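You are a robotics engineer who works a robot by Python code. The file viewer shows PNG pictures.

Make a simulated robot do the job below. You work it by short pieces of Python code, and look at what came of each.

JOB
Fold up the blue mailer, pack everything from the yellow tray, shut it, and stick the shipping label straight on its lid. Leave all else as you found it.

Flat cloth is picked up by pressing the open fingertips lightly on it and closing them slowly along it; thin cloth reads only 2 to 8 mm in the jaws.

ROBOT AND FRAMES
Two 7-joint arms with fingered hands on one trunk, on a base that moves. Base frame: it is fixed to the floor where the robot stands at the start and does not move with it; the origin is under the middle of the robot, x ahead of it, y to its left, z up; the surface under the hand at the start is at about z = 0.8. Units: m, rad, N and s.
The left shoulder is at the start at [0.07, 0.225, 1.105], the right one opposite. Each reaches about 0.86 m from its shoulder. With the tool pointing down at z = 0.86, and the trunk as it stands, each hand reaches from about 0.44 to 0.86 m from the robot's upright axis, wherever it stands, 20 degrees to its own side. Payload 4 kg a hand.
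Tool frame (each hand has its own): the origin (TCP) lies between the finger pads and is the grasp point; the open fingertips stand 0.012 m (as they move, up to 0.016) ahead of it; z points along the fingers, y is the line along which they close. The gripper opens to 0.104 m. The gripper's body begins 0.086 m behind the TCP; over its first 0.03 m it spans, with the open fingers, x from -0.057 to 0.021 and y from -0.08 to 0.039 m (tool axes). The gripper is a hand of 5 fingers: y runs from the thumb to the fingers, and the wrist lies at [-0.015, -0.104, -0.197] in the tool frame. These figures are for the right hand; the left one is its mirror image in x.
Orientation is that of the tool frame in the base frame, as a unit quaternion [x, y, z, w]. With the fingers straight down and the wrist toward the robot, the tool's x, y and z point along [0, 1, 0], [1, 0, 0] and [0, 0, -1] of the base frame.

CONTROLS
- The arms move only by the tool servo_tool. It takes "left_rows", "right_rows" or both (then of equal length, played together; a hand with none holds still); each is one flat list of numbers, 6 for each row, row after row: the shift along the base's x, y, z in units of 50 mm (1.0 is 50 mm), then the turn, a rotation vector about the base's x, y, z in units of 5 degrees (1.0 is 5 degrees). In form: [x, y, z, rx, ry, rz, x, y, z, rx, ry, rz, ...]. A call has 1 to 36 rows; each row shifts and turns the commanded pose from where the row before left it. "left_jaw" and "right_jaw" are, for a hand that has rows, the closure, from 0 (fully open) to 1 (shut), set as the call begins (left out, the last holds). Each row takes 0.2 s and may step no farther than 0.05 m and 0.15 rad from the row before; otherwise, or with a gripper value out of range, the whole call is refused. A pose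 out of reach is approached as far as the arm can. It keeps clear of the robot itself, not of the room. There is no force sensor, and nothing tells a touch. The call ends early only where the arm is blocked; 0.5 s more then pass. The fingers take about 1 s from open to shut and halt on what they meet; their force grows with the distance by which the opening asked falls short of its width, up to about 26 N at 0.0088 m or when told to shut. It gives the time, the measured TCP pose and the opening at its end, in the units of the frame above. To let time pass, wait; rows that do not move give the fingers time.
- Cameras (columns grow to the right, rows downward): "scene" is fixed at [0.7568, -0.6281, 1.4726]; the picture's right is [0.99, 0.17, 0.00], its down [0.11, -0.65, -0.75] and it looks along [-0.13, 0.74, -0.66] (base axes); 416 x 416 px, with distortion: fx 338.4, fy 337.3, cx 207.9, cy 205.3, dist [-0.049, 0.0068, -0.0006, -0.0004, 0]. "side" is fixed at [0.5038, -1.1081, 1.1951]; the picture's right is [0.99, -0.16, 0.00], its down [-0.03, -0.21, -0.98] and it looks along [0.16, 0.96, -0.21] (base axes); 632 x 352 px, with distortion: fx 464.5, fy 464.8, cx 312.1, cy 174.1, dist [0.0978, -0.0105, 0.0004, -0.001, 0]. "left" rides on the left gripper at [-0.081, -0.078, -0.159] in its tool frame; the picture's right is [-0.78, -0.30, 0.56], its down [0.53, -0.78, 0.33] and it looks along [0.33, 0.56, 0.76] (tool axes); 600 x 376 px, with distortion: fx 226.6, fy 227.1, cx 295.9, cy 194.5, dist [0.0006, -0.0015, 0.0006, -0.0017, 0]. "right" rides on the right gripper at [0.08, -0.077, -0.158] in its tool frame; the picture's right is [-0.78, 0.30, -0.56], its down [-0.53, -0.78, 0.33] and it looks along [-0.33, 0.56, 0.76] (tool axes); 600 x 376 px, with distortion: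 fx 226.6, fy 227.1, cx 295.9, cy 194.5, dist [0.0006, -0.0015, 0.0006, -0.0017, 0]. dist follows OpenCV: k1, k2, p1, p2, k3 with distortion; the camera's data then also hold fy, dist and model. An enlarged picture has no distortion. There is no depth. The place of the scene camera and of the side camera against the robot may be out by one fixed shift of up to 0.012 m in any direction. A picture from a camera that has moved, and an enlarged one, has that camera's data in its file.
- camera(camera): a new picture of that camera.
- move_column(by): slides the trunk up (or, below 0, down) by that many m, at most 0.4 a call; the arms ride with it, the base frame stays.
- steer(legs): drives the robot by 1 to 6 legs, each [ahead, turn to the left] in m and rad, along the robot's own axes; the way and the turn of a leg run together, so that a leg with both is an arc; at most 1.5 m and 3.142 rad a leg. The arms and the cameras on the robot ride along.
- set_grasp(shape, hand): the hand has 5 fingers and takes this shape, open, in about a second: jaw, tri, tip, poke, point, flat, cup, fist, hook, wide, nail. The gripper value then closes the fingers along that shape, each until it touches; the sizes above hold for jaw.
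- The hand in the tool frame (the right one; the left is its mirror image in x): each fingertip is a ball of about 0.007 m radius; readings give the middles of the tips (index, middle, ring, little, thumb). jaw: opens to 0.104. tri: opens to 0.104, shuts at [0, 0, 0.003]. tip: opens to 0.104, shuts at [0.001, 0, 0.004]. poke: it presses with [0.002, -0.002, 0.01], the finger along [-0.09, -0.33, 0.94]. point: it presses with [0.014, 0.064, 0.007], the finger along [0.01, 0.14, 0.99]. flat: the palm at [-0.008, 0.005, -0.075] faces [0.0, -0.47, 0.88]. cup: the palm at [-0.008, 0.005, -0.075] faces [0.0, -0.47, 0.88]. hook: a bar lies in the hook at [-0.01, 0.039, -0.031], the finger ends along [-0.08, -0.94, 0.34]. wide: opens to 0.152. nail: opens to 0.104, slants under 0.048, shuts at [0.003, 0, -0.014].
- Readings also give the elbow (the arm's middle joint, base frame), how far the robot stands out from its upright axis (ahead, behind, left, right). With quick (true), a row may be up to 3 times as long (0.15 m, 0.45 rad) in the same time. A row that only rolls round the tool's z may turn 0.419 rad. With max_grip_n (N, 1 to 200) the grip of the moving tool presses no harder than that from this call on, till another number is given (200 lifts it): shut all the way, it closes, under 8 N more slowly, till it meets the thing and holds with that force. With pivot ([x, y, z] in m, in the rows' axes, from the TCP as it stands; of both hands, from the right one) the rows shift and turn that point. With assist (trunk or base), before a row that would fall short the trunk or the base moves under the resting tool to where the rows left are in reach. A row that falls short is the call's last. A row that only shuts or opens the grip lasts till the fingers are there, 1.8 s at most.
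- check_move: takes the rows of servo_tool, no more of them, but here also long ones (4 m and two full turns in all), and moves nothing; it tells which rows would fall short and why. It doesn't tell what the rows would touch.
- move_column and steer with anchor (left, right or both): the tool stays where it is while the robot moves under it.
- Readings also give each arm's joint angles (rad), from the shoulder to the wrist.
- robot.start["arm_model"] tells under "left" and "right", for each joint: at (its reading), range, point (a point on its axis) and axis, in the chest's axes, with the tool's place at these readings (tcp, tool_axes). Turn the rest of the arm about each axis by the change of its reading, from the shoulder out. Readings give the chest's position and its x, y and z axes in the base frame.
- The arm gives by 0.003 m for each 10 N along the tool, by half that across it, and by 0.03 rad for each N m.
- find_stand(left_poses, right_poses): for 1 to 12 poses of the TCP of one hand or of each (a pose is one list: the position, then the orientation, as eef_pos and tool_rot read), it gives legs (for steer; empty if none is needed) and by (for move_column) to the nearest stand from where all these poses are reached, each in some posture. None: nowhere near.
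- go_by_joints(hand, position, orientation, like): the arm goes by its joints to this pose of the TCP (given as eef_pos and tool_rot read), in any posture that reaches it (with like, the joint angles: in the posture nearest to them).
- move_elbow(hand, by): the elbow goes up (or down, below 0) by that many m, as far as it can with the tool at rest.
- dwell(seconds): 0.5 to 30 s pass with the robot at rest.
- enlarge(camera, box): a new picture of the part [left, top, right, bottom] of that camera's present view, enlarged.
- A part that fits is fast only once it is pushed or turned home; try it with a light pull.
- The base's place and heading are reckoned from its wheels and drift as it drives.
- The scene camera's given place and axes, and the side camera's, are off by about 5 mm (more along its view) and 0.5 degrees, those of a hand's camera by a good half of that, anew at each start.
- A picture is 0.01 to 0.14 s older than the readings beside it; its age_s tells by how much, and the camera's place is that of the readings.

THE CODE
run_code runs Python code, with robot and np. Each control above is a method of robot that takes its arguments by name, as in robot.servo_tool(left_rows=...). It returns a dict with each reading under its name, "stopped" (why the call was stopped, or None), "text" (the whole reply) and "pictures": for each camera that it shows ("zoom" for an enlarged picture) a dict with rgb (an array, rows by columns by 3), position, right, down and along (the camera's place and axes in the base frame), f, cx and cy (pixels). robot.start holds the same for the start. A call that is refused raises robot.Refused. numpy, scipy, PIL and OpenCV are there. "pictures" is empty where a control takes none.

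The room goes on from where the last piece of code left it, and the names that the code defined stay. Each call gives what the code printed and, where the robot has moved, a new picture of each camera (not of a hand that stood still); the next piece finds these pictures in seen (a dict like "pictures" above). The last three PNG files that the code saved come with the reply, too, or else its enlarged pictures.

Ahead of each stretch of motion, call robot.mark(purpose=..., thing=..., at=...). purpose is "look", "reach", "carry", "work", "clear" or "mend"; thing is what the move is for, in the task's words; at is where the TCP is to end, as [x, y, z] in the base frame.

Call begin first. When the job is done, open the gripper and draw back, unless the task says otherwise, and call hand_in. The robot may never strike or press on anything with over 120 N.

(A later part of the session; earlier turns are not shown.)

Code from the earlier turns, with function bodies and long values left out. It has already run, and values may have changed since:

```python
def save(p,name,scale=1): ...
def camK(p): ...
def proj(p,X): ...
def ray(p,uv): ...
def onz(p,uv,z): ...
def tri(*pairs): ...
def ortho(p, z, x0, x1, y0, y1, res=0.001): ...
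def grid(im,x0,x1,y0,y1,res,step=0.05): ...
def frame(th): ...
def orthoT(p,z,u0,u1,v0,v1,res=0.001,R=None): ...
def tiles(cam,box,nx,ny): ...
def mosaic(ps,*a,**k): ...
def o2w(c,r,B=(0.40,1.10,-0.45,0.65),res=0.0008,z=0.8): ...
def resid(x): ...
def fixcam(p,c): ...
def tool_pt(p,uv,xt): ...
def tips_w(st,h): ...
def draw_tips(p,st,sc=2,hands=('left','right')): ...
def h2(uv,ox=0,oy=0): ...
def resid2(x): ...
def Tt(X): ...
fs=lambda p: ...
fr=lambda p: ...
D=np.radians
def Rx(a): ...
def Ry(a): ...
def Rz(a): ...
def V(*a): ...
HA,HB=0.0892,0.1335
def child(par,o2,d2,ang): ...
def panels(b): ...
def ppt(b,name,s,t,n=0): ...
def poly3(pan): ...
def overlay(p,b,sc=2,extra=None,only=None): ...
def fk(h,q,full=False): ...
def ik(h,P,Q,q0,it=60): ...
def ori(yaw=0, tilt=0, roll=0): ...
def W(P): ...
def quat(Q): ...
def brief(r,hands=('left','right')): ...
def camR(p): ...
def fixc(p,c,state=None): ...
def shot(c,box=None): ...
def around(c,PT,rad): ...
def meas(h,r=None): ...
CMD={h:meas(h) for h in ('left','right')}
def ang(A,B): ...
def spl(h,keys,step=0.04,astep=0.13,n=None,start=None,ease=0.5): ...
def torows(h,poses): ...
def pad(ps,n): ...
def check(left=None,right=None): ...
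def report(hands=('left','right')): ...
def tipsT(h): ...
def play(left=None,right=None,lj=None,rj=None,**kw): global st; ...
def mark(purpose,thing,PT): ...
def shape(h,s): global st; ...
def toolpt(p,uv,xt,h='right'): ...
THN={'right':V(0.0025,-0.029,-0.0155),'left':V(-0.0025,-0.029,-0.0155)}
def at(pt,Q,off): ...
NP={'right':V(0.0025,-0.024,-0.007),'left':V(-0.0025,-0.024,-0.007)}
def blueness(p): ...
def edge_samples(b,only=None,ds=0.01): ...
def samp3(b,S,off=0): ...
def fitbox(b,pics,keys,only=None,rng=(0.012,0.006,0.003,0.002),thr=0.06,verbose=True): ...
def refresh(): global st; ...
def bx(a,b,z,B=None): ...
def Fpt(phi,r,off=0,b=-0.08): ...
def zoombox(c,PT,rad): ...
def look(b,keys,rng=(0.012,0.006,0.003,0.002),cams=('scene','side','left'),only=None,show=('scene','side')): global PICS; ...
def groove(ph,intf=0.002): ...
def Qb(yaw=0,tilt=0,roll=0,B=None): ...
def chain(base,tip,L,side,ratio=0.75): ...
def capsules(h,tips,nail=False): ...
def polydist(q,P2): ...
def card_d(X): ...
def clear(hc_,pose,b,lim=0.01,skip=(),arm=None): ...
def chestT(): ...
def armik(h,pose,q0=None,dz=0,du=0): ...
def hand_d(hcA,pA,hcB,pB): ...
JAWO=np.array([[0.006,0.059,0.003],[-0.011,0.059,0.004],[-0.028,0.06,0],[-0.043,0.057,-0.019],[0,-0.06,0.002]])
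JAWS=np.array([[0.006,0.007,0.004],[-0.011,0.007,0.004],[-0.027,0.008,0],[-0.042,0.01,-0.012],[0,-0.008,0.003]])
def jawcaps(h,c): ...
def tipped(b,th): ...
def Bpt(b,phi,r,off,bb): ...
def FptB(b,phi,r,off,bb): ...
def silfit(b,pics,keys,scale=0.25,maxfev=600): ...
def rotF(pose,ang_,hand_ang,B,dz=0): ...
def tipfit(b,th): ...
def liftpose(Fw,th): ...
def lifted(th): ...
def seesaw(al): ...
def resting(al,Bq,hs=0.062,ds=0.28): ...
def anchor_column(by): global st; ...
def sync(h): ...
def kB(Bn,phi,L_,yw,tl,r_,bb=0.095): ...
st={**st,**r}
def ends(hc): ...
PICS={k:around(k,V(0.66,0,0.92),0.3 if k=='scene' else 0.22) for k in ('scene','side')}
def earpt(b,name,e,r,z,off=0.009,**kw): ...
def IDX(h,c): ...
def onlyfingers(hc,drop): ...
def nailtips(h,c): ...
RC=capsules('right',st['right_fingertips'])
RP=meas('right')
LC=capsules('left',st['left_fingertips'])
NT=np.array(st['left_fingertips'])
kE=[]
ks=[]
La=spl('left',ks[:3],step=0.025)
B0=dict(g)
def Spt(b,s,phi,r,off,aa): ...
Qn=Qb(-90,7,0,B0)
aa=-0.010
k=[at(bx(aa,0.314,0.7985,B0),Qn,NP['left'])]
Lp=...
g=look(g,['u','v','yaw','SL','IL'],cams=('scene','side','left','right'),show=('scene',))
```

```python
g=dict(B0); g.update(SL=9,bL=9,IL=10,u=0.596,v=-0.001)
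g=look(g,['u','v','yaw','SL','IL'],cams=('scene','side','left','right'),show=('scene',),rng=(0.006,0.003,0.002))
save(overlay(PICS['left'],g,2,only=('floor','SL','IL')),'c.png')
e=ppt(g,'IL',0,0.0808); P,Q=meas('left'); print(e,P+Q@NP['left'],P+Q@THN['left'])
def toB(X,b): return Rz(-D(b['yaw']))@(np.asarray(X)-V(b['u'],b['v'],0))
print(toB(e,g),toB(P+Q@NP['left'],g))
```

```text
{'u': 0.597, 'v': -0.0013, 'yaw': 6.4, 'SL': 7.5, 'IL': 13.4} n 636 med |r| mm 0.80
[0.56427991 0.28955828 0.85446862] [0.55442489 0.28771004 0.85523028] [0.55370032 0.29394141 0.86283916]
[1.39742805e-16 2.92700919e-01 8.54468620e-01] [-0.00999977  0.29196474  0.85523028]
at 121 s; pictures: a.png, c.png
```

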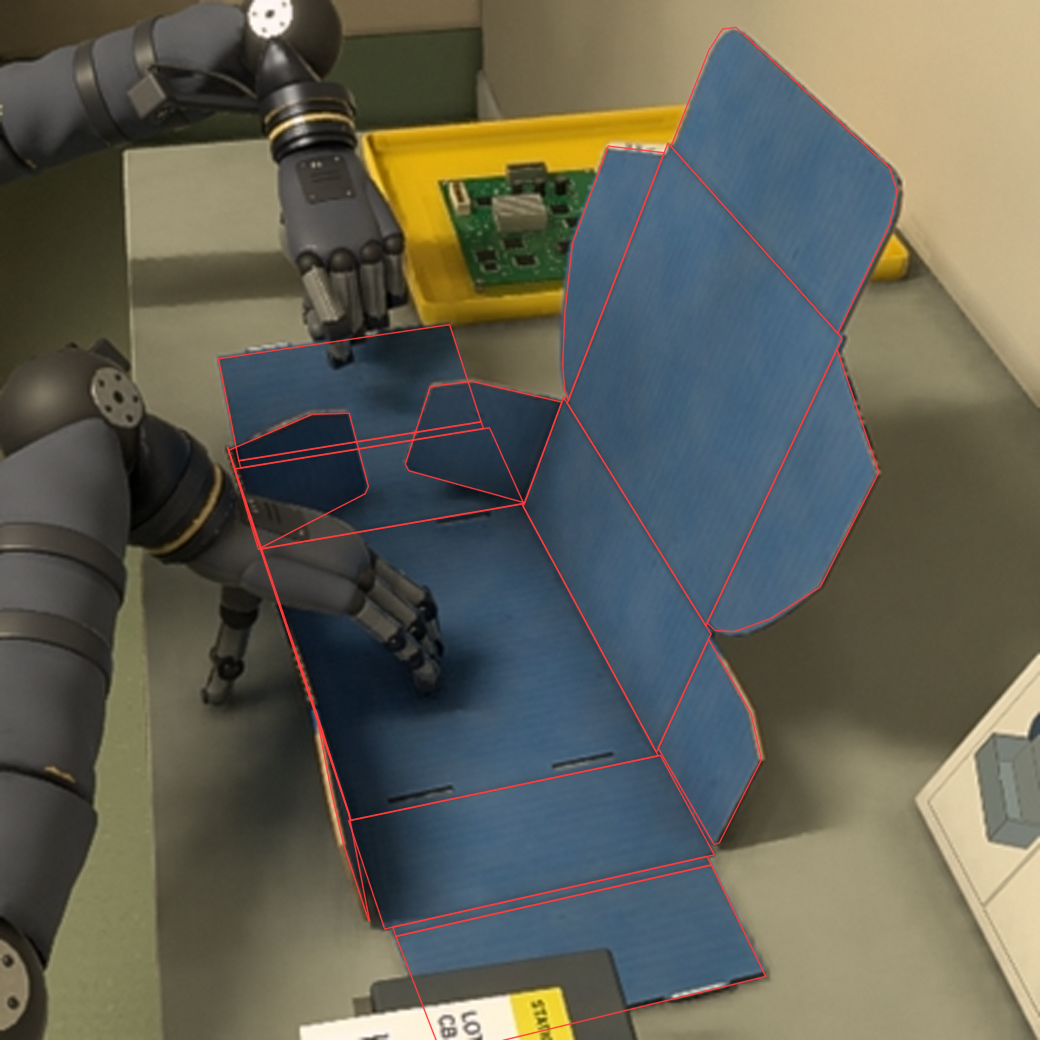

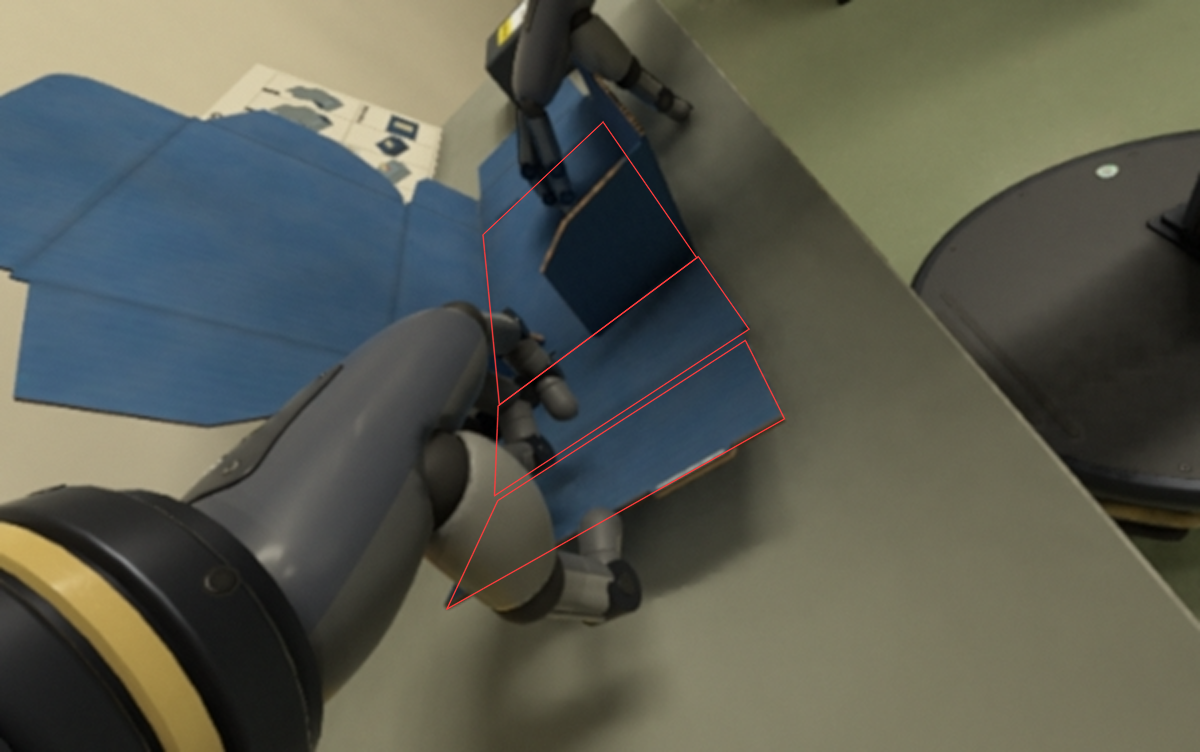

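```python
B0=dict(g)
def sidest(b,k,S,be): 
    c=dict(b); c['S'+k]=S; c['b'+k]=be/2; c['I'+k]=be/2; return c
def Ipt(b,k,S,be,aa,t,off):
    c=sidest(b,k,S,be); (o,e1,e2,n),_=panels(c)['I'+k]; ea=Rz(D(b['yaw']))@V(1,0,0); return o+t*e2-off*n+aa*ea
e0=Ipt(B0,'L',7.5,22.4,aa,0.0808,0); npos=CMD['left'][0]+CMD['left'][1]@NP['left']; dN=npos-e0; print(dN)
ks=[at(Ipt(B0,'L',S,be,aa,0.0808,0)+dN*f-V(0,0.0007,0)*(1-f),Qb(-90,t,0,B0),NP['left']) for S,be,t,f in ((16,25,10,0.7),(27,28,11,0.4),(38,30,12,0.2),(48,32,14,0))]
mark('work','blue mailer: raise left side wall',ks[-1][0])
play(left=spl('left',ks,step=0.016)); report(('left',))
g=sidest(B0,'L',48,32)
g=look(g,['u','v','yaw','SL','IL','F','B','L','eFL','eBL'],cams=('scene','side','left','right'),show=('scene',),rng=(0.008,0.004,0.002))
save(overlay(PICS['left'],g,2,only=('floor','SL','IL')),'c.png')
P,Q=meas('left'); print(toB(ppt(g,'IL',0,0.0808),g),toB(P+Q@NP['left'],g))
```

```text
[-1.77927726e-04 -9.57131906e-04  8.20395257e-05]
t 123.7 stopped None chest z 1.1618
  left T [0.5699 0.1774 0.9491] err mm [0.7 0.1 1. ] rot deg [ 0.2 -0.  -0. ] gap 0.0415 q [0.613, 0.663, -0.288, 1.801, 1.602, -1.576, -0.799] elb [0.32 0.42 0.96]
    tips tool [[-0.0015, 0.0279, -0.0146], [0.0089, -0.003, -0.047], [0.0249, -0.0072, -0.0561], [0.0359, -0.0082, -0.0616], [-0.002, -0.0281, -0.0151]]
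{'u': 0.5955, 'v': -0.001, 'yaw': 6.5, 'SL': 45.4, 'IL': 24.0, 'F': 83.9, 'B': 69.4, 'L': -0.4, 'eFL': 71.7, 'eBL': 73.9} n 598 med |r| mm 0.77
[1.91115836e-17 2.01849486e-01 9.47242617e-01] [-0.00749034  0.20521693  0.9501534 ]
at 124 s; pictures: scene, left, side, a.png, c.png
```

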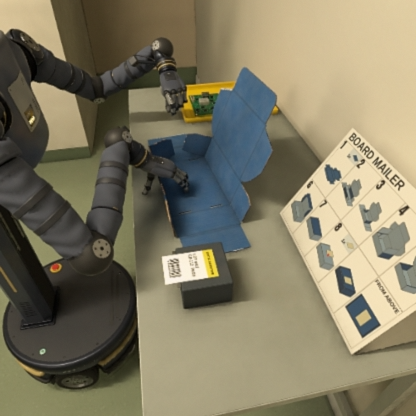

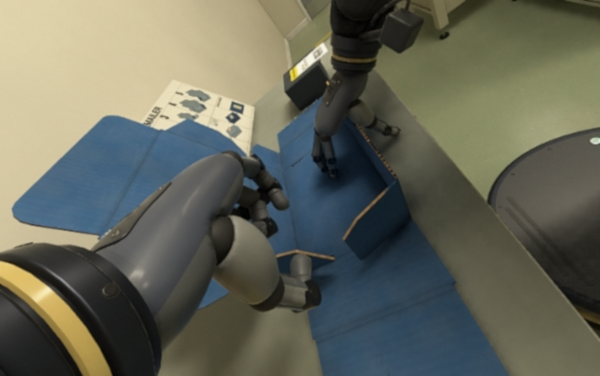

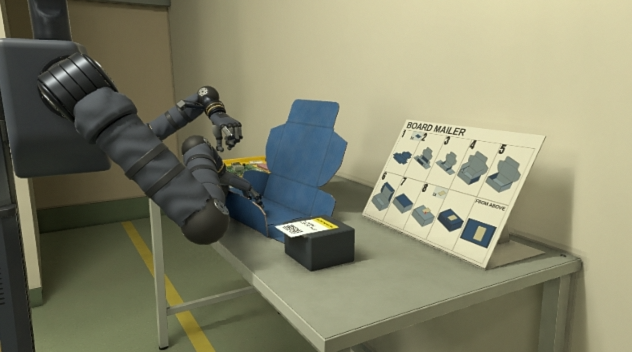

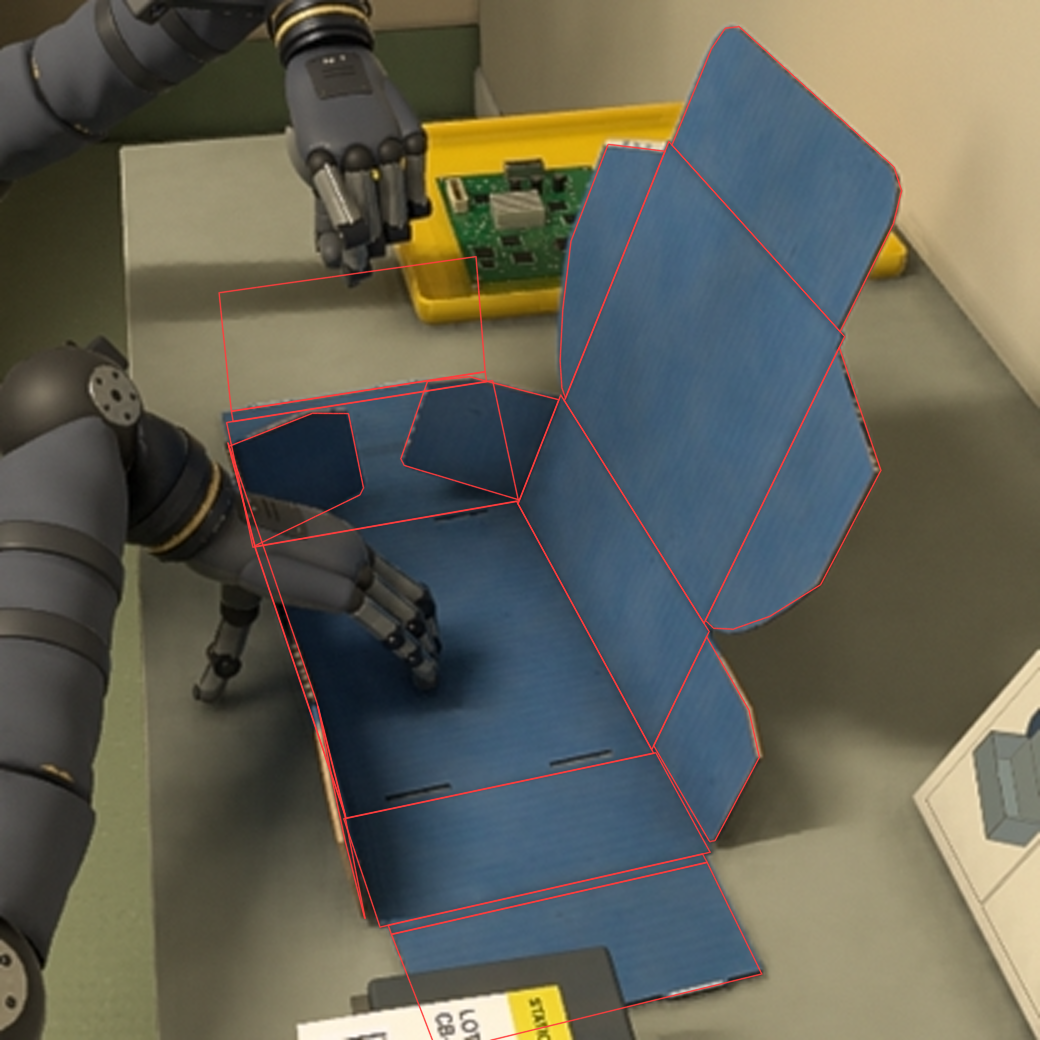

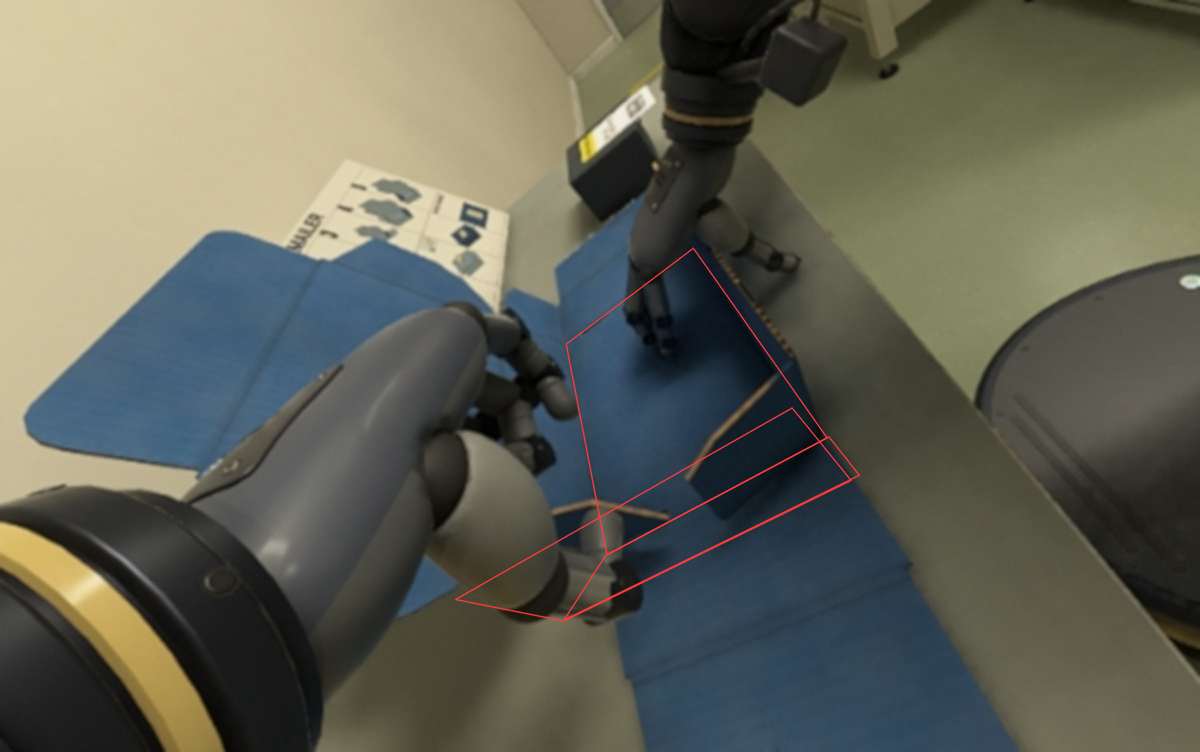

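```python
report()
print(robot.start['arm_model']['left']['range'])
g=sidest(B0,'L',1,2)
g=look(g,['u','v','yaw','SL','IL','F','B','L','eFL','eBL'],cams=('scene','side','left','right'),show=('scene',),rng=(0.008,0.004,0.002))
save(overlay(PICS['left'],g,2,only=('floor','SL','IL')),'c.png')
print(toB(ppt(g,'IL',0,0.0808),g), tipsT('right'))
```

```text
t 123.7 stopped None chest z 1.1618
  left T [0.5699 0.1774 0.9491] err mm [0.7 0.1 1. ] rot deg [ 0.2 -0.  -0. ] gap 0.0415 q [0.613, 0.663, -0.288, 1.801, 1.602, -1.576, -0.799] elb [0.32 0.42 0.96]
    tips tool [[-0.0015, 0.0279, -0.0146], [0.0089, -0.003, -0.047], [0.0249, -0.0072, -0.0561], [0.0359, -0.0082, -0.0616], [-0.002, -0.0281, -0.0151]]
  right T [ 0.5169 -0.0251  0.8117] err mm [2.  1.8 8.2] rot deg [ 0.2 -2.6 -0.3] gap 0.0991 q [0.595, 0.407, -1.133, 2.129, 0.12, -1.676, 1.119] elb [ 0.34 -0.34  0.91]
    tips tool [[0.0065, 0.0576, 0.003], [-0.0106, 0.0585, 0.0037], [-0.0282, 0.0588, 0.0007], [-0.0436, 0.0577, -0.0205], [-0.0014, -0.0629, -0.0001]]
[[-1.15192, 2.96706], [-0.40143, 2.56563], [-2.56563, 2.56563], [0.03491, 2.51327], [-2.86234, 2.86234], [-2.00713, 2.00713], [-3.00197, 3.00197]]
{'u': 0.5967, 'v': -0.0002, 'yaw': 6.3, 'SL': -0.9, 'IL': -0.1, 'F': 83.0, 'B': 70.1, 'L': -1.0, 'eFL': 69.4, 'eBL': 74.9} n 644 med |r| mm 0.76
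[-5.35777788e-17  3.04388919e-01  8.00150658e-01] [[ 0.57375938 -0.01337897  0.81035593]
 [ 0.57623817 -0.03032396  0.80969776]
 [ 0.57805889 -0.04782806  0.81272122]
 [ 0.57776096 -0.06330073  0.83389473]
 [ 0.45444656 -0.03226241  0.80998783]]
at 124 s; pictures: a.png, c.png
```

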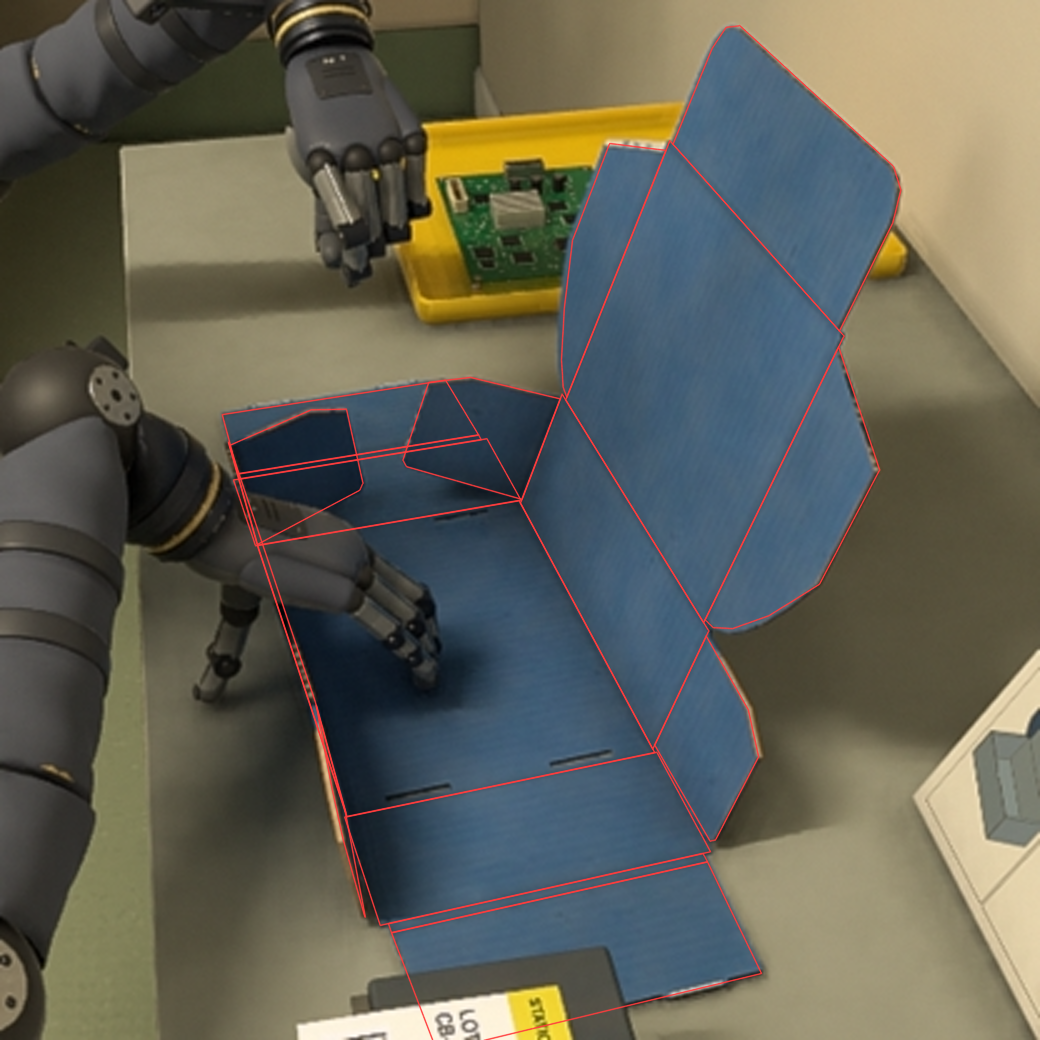

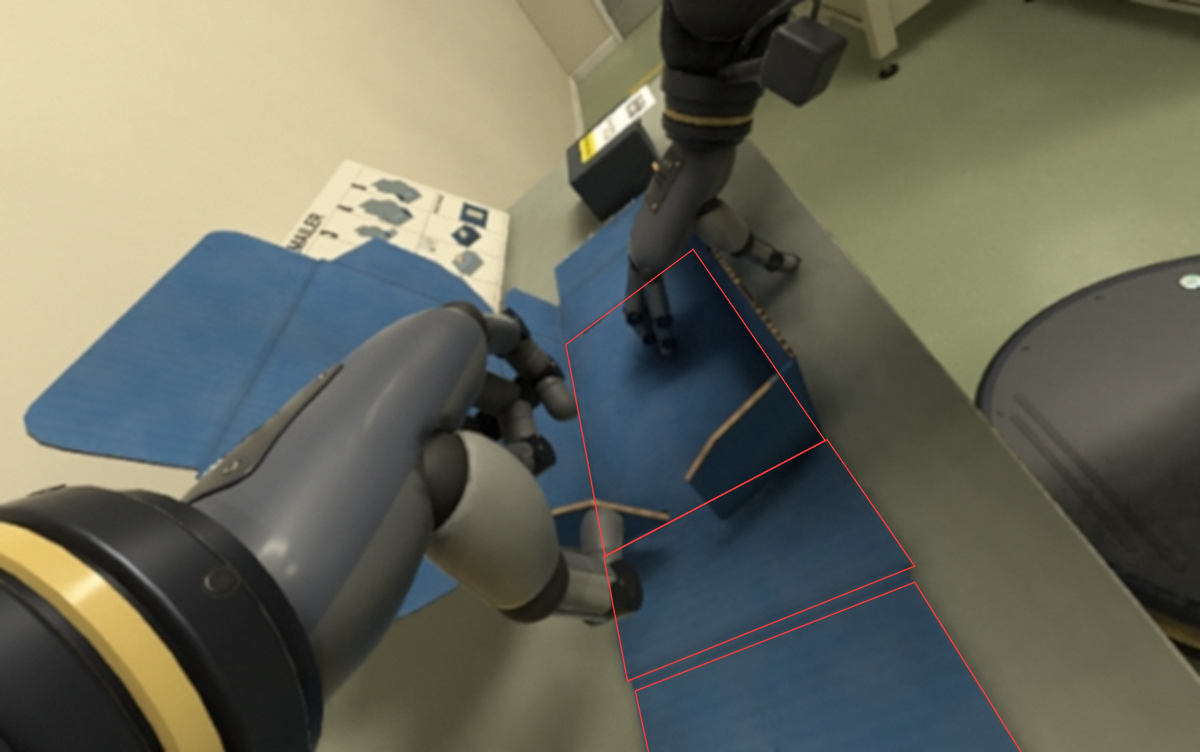

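```python
B0=dict(g); B0.update(SL=0,bL=0,IL=0); box=dict(B0); aa=0.003
Qn=Qb(-90,7,0,B0)
Lp=spl('left',[at(bx(aa,0.300,0.86,B0),Qn,NP['left']),at(bx(aa,0.315,0.818,B0),Qn,NP['left']),at(bx(aa,0.314,0.7985,B0),Qn,NP['left'])],step=0.032)
Lp+=spl('left',[at(bx(aa,0.3005,0.7985,B0),Qn,NP['left'])],start=Lp[-1],n=3)
Lr=[at(Ipt(B0,'L',S,be,aa,0.0808-0.0038,0.0025),Qb(-90,7,0,B0),NP['left']) for S,be in ((0.5,4),(1,9),(1.5,16),(2,25),(2.5,36),(3,48),(3,60),(3,72),(3,84),(3,96))]
Lr+=[at(Ipt(B0,'L',2,be,aa,0.0808-d,0.009),Qb(-90,t,0,B0),THN['left']) for be,d,t in ((106,0.0,6),(106,0.007,4),(101,0.015,1))]
LN=capsules('left',st['left_fingertips'],nail=True)
for p,(S,be) in zip(Lr[-5:],((3,84),(3,96),(2,106),(2,106),(2,101))): print(np.round(toB(p[0],B0),4),clear(LN,p,sidest(B0,'L',S,be),0.006))
if check(left=Lp+Lr):
    mark('mend','blue mailer: left side wall edge',Lp[-1][0]); play(left=Lp)
    mark('work','blue mailer: stand left inner wall up',Lr[-1][0]); play(left=Lr); report(('left',))
    g=sidest(B0,'L',5,97)
    g=look(g,['u','v','yaw','SL','IL'],cams=('scene','side','left','right'),show=('scene',),rng=(0.008,0.004,0.002))
    save(overlay(PICS['left'],g,2,only=('floor','SL','IL')),'c.png')
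```

```text
[0.0055 0.2034 0.8833] ['IL/th2 -1']
[0.0055 0.1868 0.8834] ['IL/th2 0']
[0.0055 0.1739 0.8771] ['IL/th2 -1']
[0.0055 0.1765 0.8694] ['IL/th2 -1']
[0.0055 0.1857 0.8608] ['eBL/ring_f0 1', 'eBL/ring_f1 2', 'IL/th2 -1']
check(23 rows): every row is in reach
t 129.1 stopped None chest z 1.1629
  left T [0.5795 0.185  0.8633] err mm [-2.3  0.1  2.5] rot deg [ 0.3 -0.3  0. ] gap 0.0416 q [0.597, 0.625, -0.438, 1.716, 1.361, -1.573, -0.871] elb [0.32 0.41 0.95]
    tips tool [[-0.0015, 0.0279, -0.0146], [0.0089, -0.003, -0.047], [0.0249, -0.0072, -0.0561], [0.0359, -0.0082, -0.0616], [-0.0008, -0.0283, -0.0153]]
{'u': 0.596, 'v': -0.002, 'yaw': 6.5, 'SL': 4.4, 'IL': 53.7} n 569 med |r| mm 0.78
at 129 s; pictures: scene, right, left, side, a.png, c.png
```

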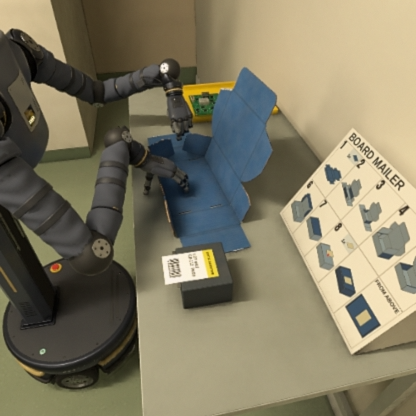

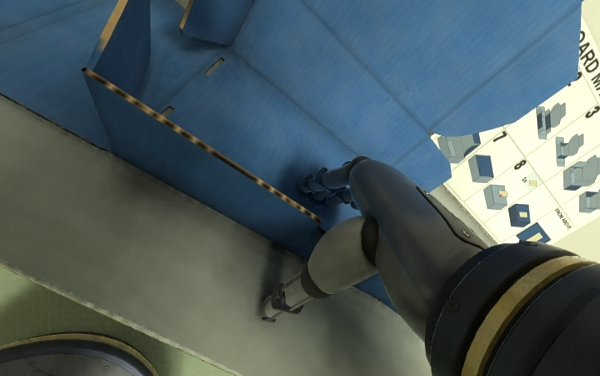

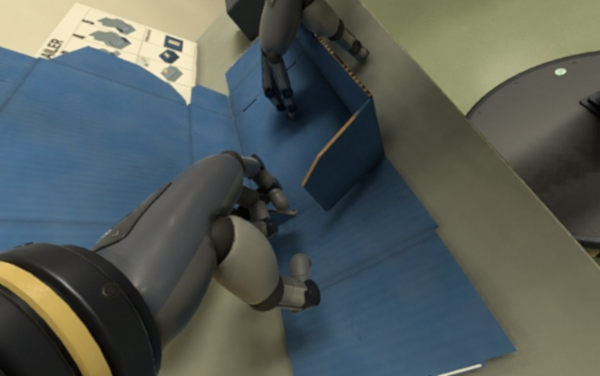

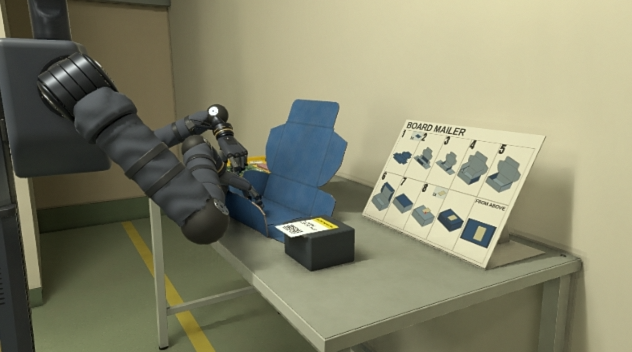

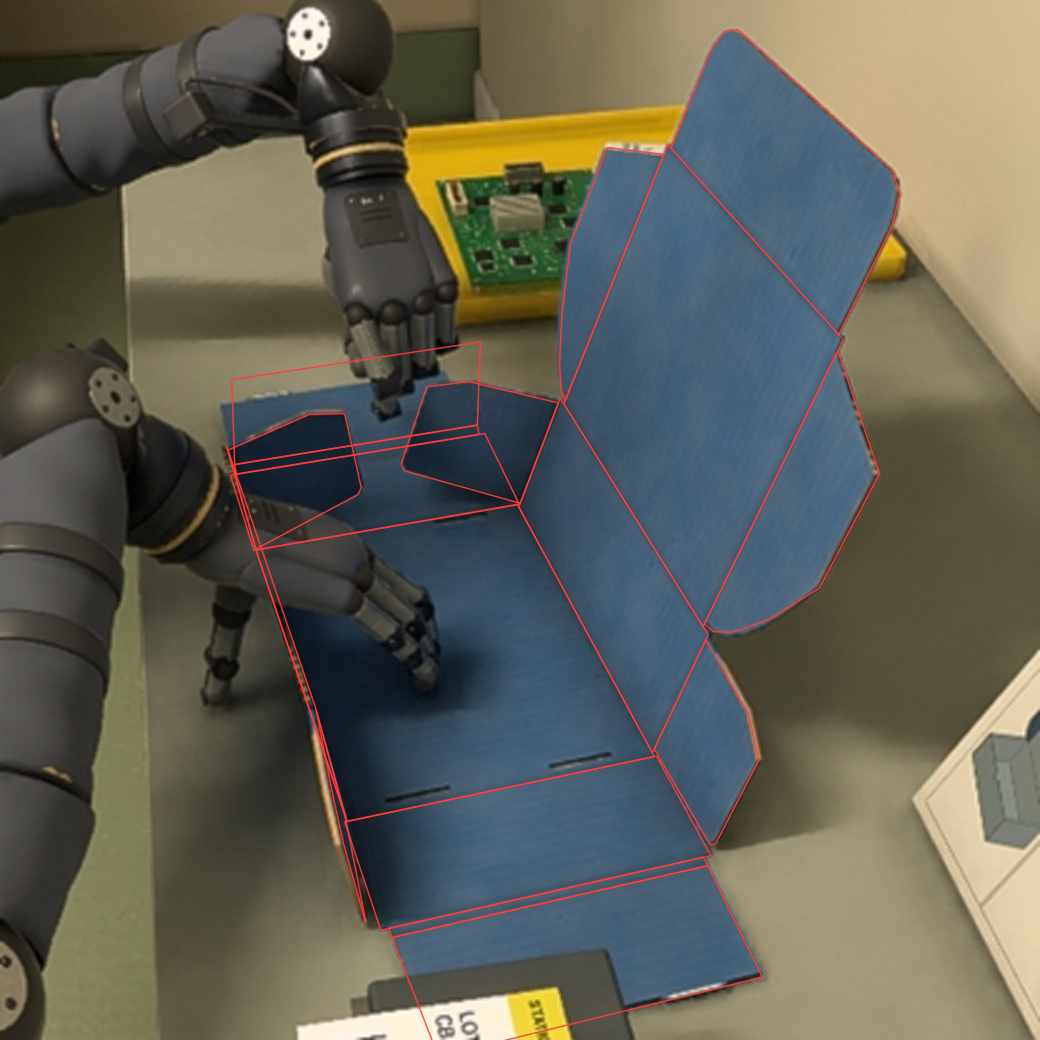

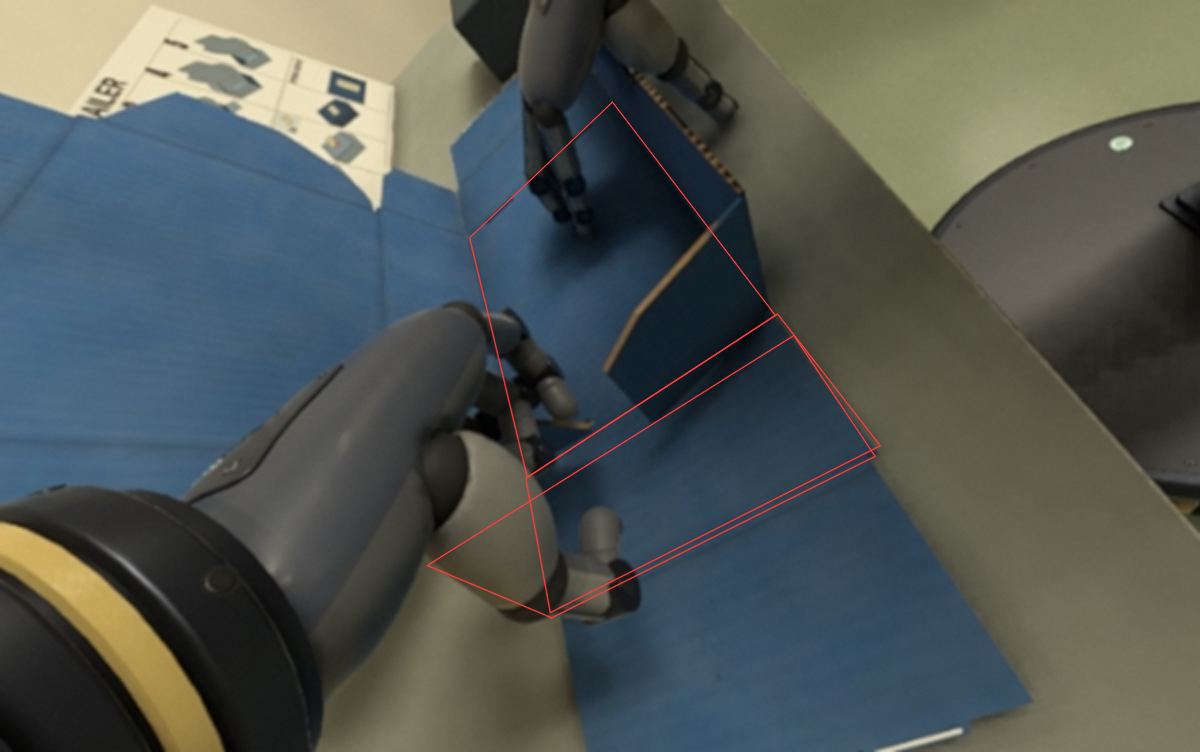

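```python
g=sidest(B0,'L',0,7); g.update(v=-0.002)
g=look(g,['u','v','yaw','SL','IL'],cams=('scene','side','left','right'),show=('scene',),rng=(0.006,0.003,0.002))
save(overlay(PICS['left'],g,2,only=('floor','SL','IL')),'c.png')
print(toB(ppt(g,'IL',0,0.0808),g))
save(overlay(around('scene',bx(0,0.25,0.81,g),0.11),g,1.5,only=('floor','SL','IL')),'a.png')
save(shot('left',[250,230,370,340]),'b.png',1.5)
```

```text
{'u': 0.5961, 'v': -0.0019, 'yaw': 6.5, 'SL': 2.7, 'IL': -3.3} n 601 med |r| mm 0.83
[7.35180298e-17 3.04164739e-01 8.10243888e-01]
at 129 s; pictures: c.png, a.png, b.png
```

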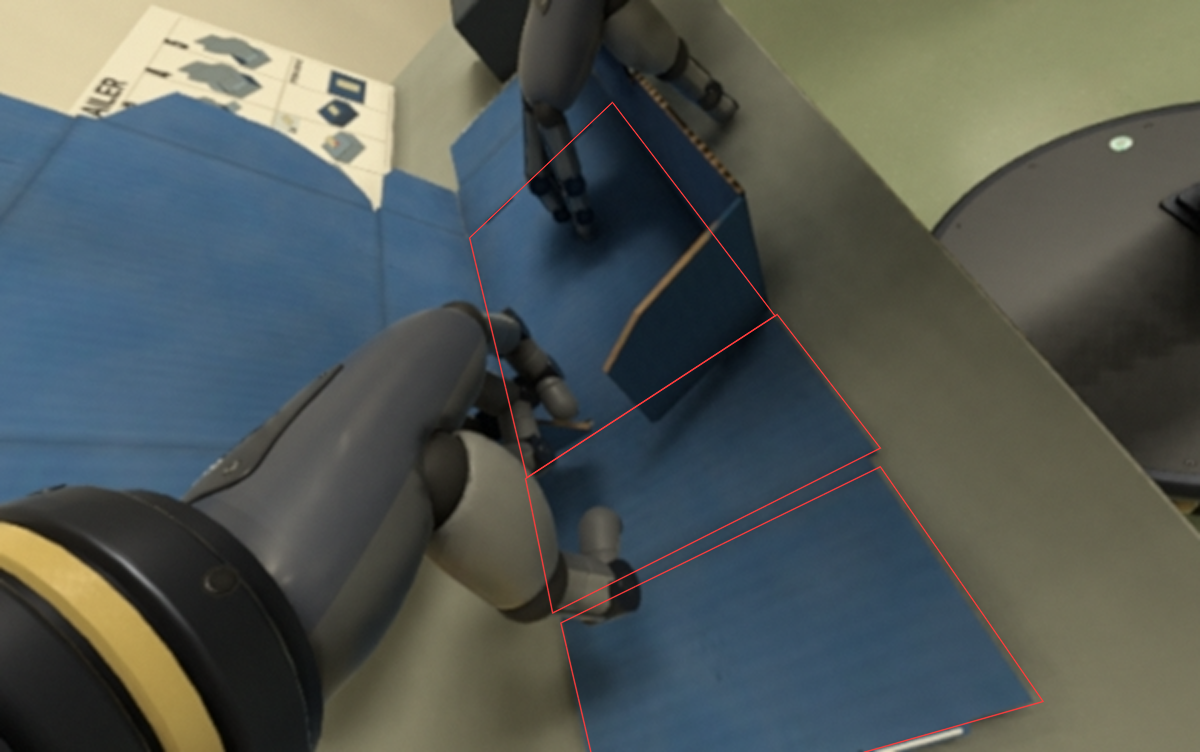

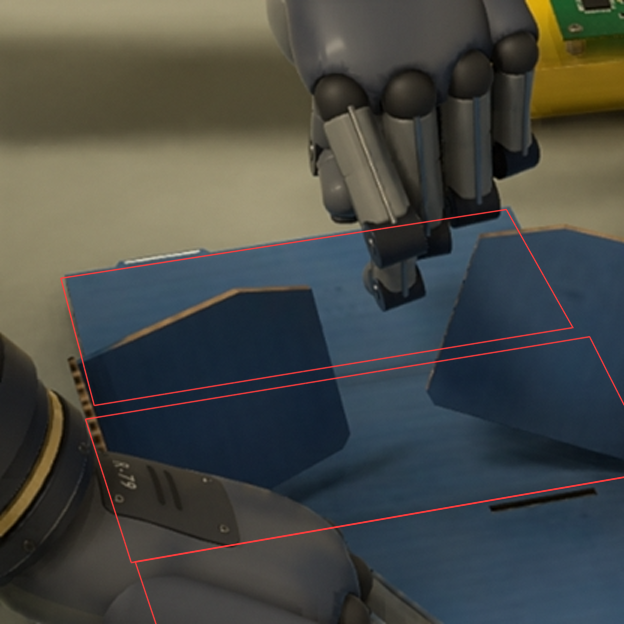

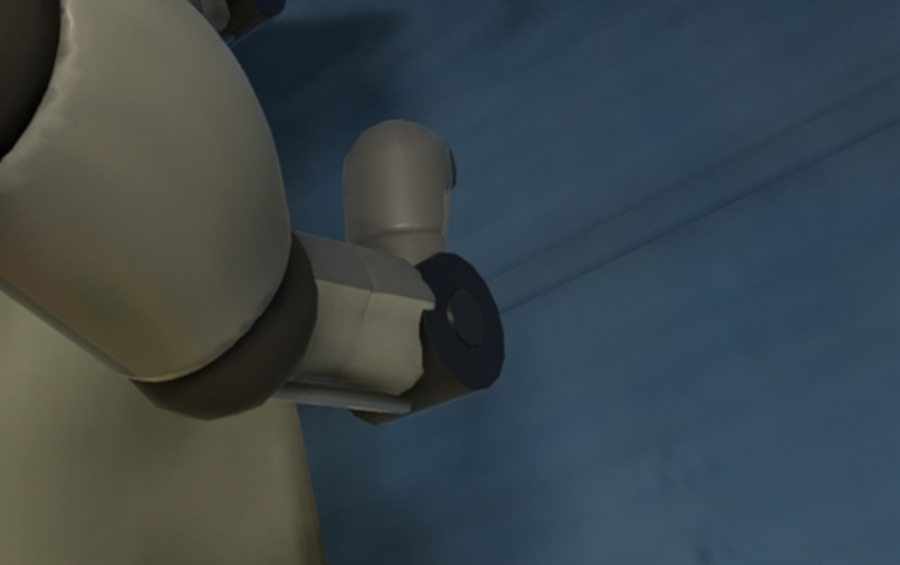

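```python
B0=dict(g); box=dict(B0); aa=-0.008
def THJ(h,c): return (JAWO[4]+(JAWS[4]-JAWO[4])*c)*(V(-1,1,1) if h=='left' else 1)
cl=0.5; TH=THJ('left',cl); Qn=Qb(-90,18,0,B0)
p1=at(bx(aa,0.322,0.845,B0),Qn,TH)
print(clear(jawcaps('left',0),p1,B0,0.012),clear(LN,p1,B0,0.012))
mark('mend','blue mailer: left side wall edge',p1[0])
play(left=spl('left',[(CMD['left'][0]+bx(0,0.035,0.004,B0)-bx(0,0,0,B0),Qb(-90,6,0,B0)),p1],step=0.035))
shape('left','jaw')
Lp=spl('left',[at(bx(aa,0.319,0.8065,B0),Qn,TH)],n=4)
play(left=Lp,lj=cl); report(('left',))
print(toB(tipsT('left')[4],B0))
g=look(B0,['u','v','yaw','SL'],cams=('scene','side','left','right'),show=('scene',),rng=(0.004,0.003,0.002))
print(toB(ppt(g,'IL',0,0.0808),g),toB(tipsT('left')[4],g))
p=shot('left',[220,200,420,360]); save(overlay(p,g,1.5,only=('SL','IL')),'c.png')
```

```text
[] []
t 132.7 stopped None chest z 1.1629
  left T [0.556  0.2814 0.8209] err mm [ 0.2 -1.4  1.5] rot deg [ 0.1 -0.2  0.2] gap 0.0478 q [0.307, 0.747, -0.141, 1.52, 1.703, -1.524, -1.325] elb [0.25 0.45 0.94]
    tips tool [[-0.0063, 0.0313, 0.0042], [0.0113, 0.0329, 0.0044], [0.0269, 0.0339, -0.0012], [0.0428, 0.0355, -0.0126], [-0.0016, -0.0277, 0.0034]]
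[-0.00958691  0.31133352  0.8091249 ]
{'u': 0.5962, 'v': -0.0017, 'yaw': 6.4, 'SL': 2.8} n 684 med |r| mm 0.90
[3.36285379e-17 3.04152717e-01 8.10475461e-01] [-0.00998163  0.31112476  0.8091249 ]
at 133 s; pictures: scene, left, side, a.png, c.png
```

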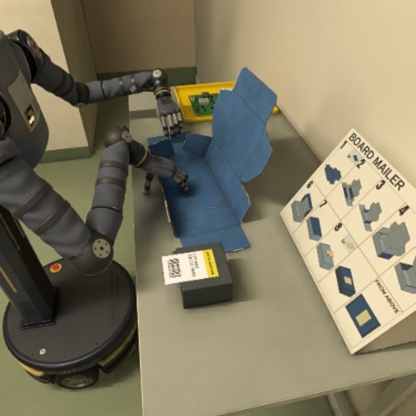

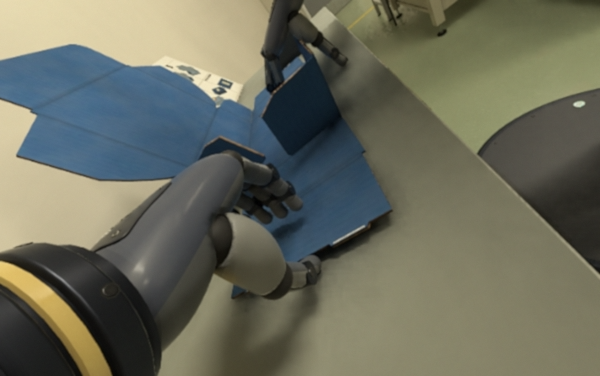

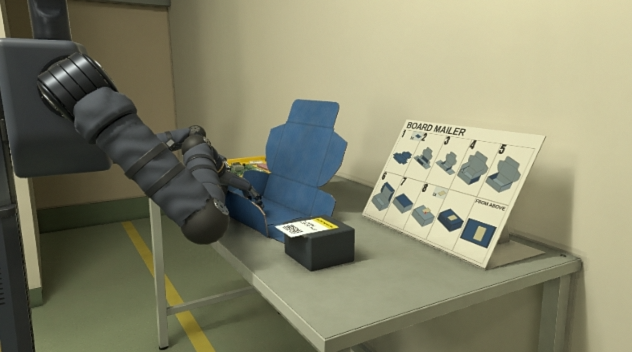

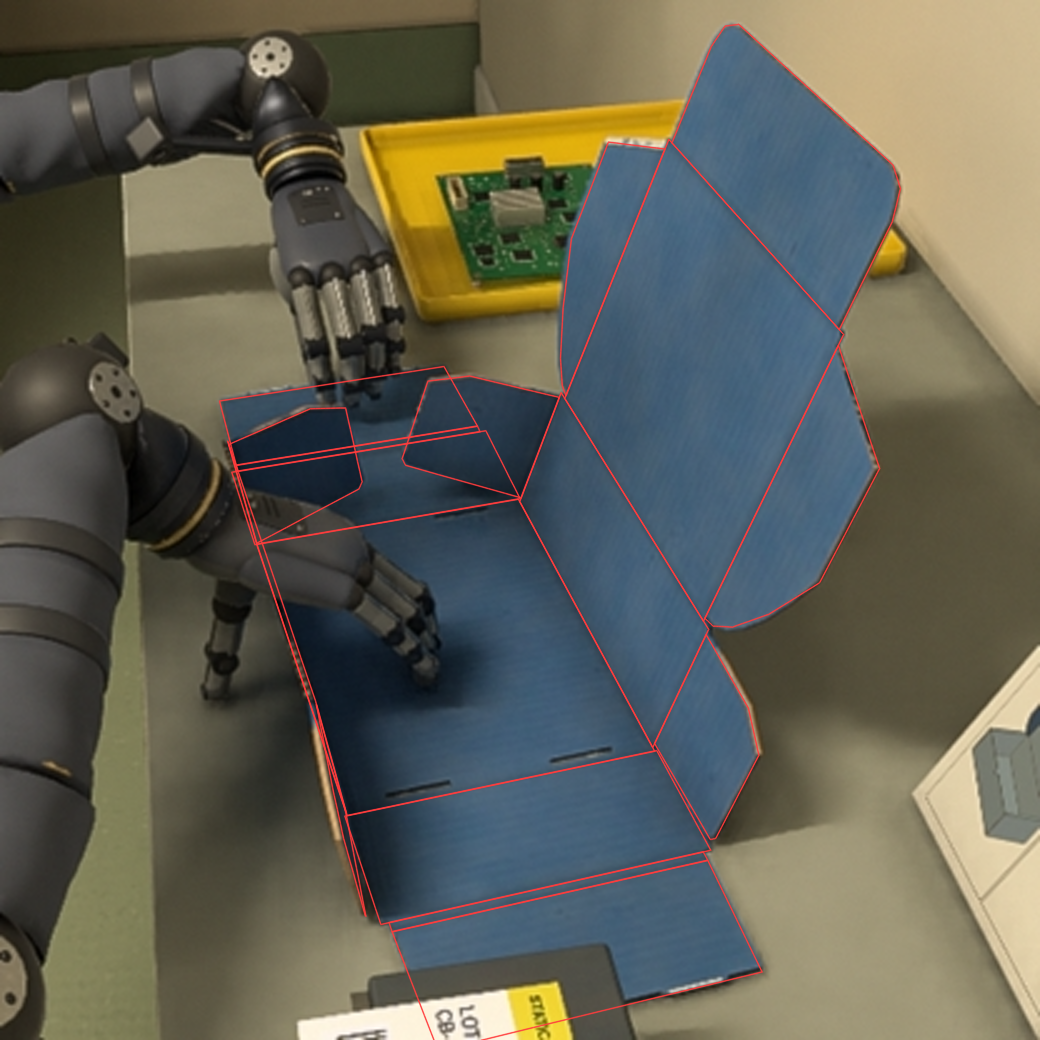

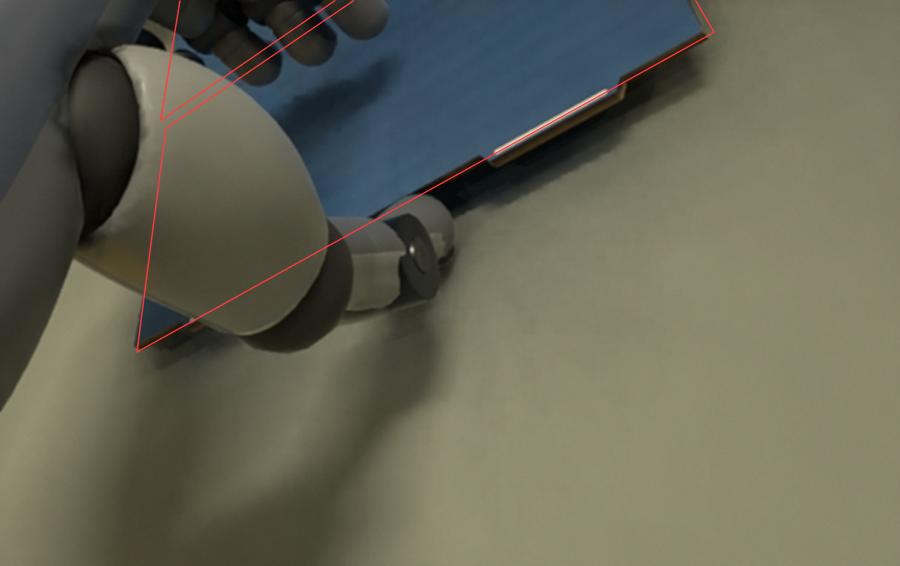

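```python
B0=dict(g); TH=np.array(st['left_fingertips'][4]); b0=CMD['left'][0]+CMD['left'][1]@TH; print(toB(b0,B0))
E0=ppt(B0,'IL',0,0.0808)+Rz(D(B0['yaw']))@V(aa,0,0)
Lp=[at(b0+Rz(D(B0['yaw']))@V(0,-0.0038,0),Qn,TH)]
for S,be,m in ((2.8,4,0.0042),(2.6,9,0.0045),(2.4,16,0.005),(2,24,0.0055),(1.5,32,0.0065),(1,41,0.008)):
    Lp.append(at(b0+Ipt(B0,'L',S,be,aa,0.0808-m,0)-E0,Qn,TH))
print([np.round(toB(p[0]+p[1]@TH,B0)[1:],4) for p in Lp])
mark('work','blue mailer: stand left inner wall up',Lp[-1][0]); play(left=Lp); report(('left',))
g=sidest(B0,'L',3,42)
g=look(g,['u','v','yaw','SL','IL'],cams=('scene','side','left','right'),show=('scene',),rng=(0.008,0.004,0.002))
print(toB(ppt(g,'IL',0,0.0808),g),toB(tipsT('left')[4],g))
save(overlay(PICS['left'],g,2,only=('floor','SL','IL')),'c.png')
```

```text
[-0.00999601  0.31252145  0.80759086]
[array([0.3087, 0.8076]), array([0.3079, 0.8123]), array([0.3066, 0.8186]), array([0.3037, 0.8272]), array([0.2994, 0.8361]), array([0.2936, 0.8438]), array([0.2856, 0.8512])]
t 135.3 stopped None chest z 1.1629
  left T [0.5576 0.2552 0.8625] err mm [-1.2 -0.8 -0.5] rot deg [-0.  -0.2  0.2] gap 0.0517 q [0.353, 0.75, -0.148, 1.635, 1.705, -1.525, -1.175] elb [0.26 0.45 0.94]
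    tips tool [[-0.0063, 0.0329, 0.0039], [0.0113, 0.0329, 0.0044], [0.0269, 0.0339, -0.0012], [0.0428, 0.0355, -0.0126], [0.0002, -0.0338, 0.003]]
{'u': 0.596, 'v': -0.0019, 'yaw': 6.5, 'SL': 2.7, 'IL': 14.3} n 635 med |r| mm 0.83
[7.71059385e-17 2.86646652e-01 8.57729761e-01] [-0.00878036  0.29106661  0.84917228]
at 135 s; pictures: scene, left, side, a.png, c.png
```

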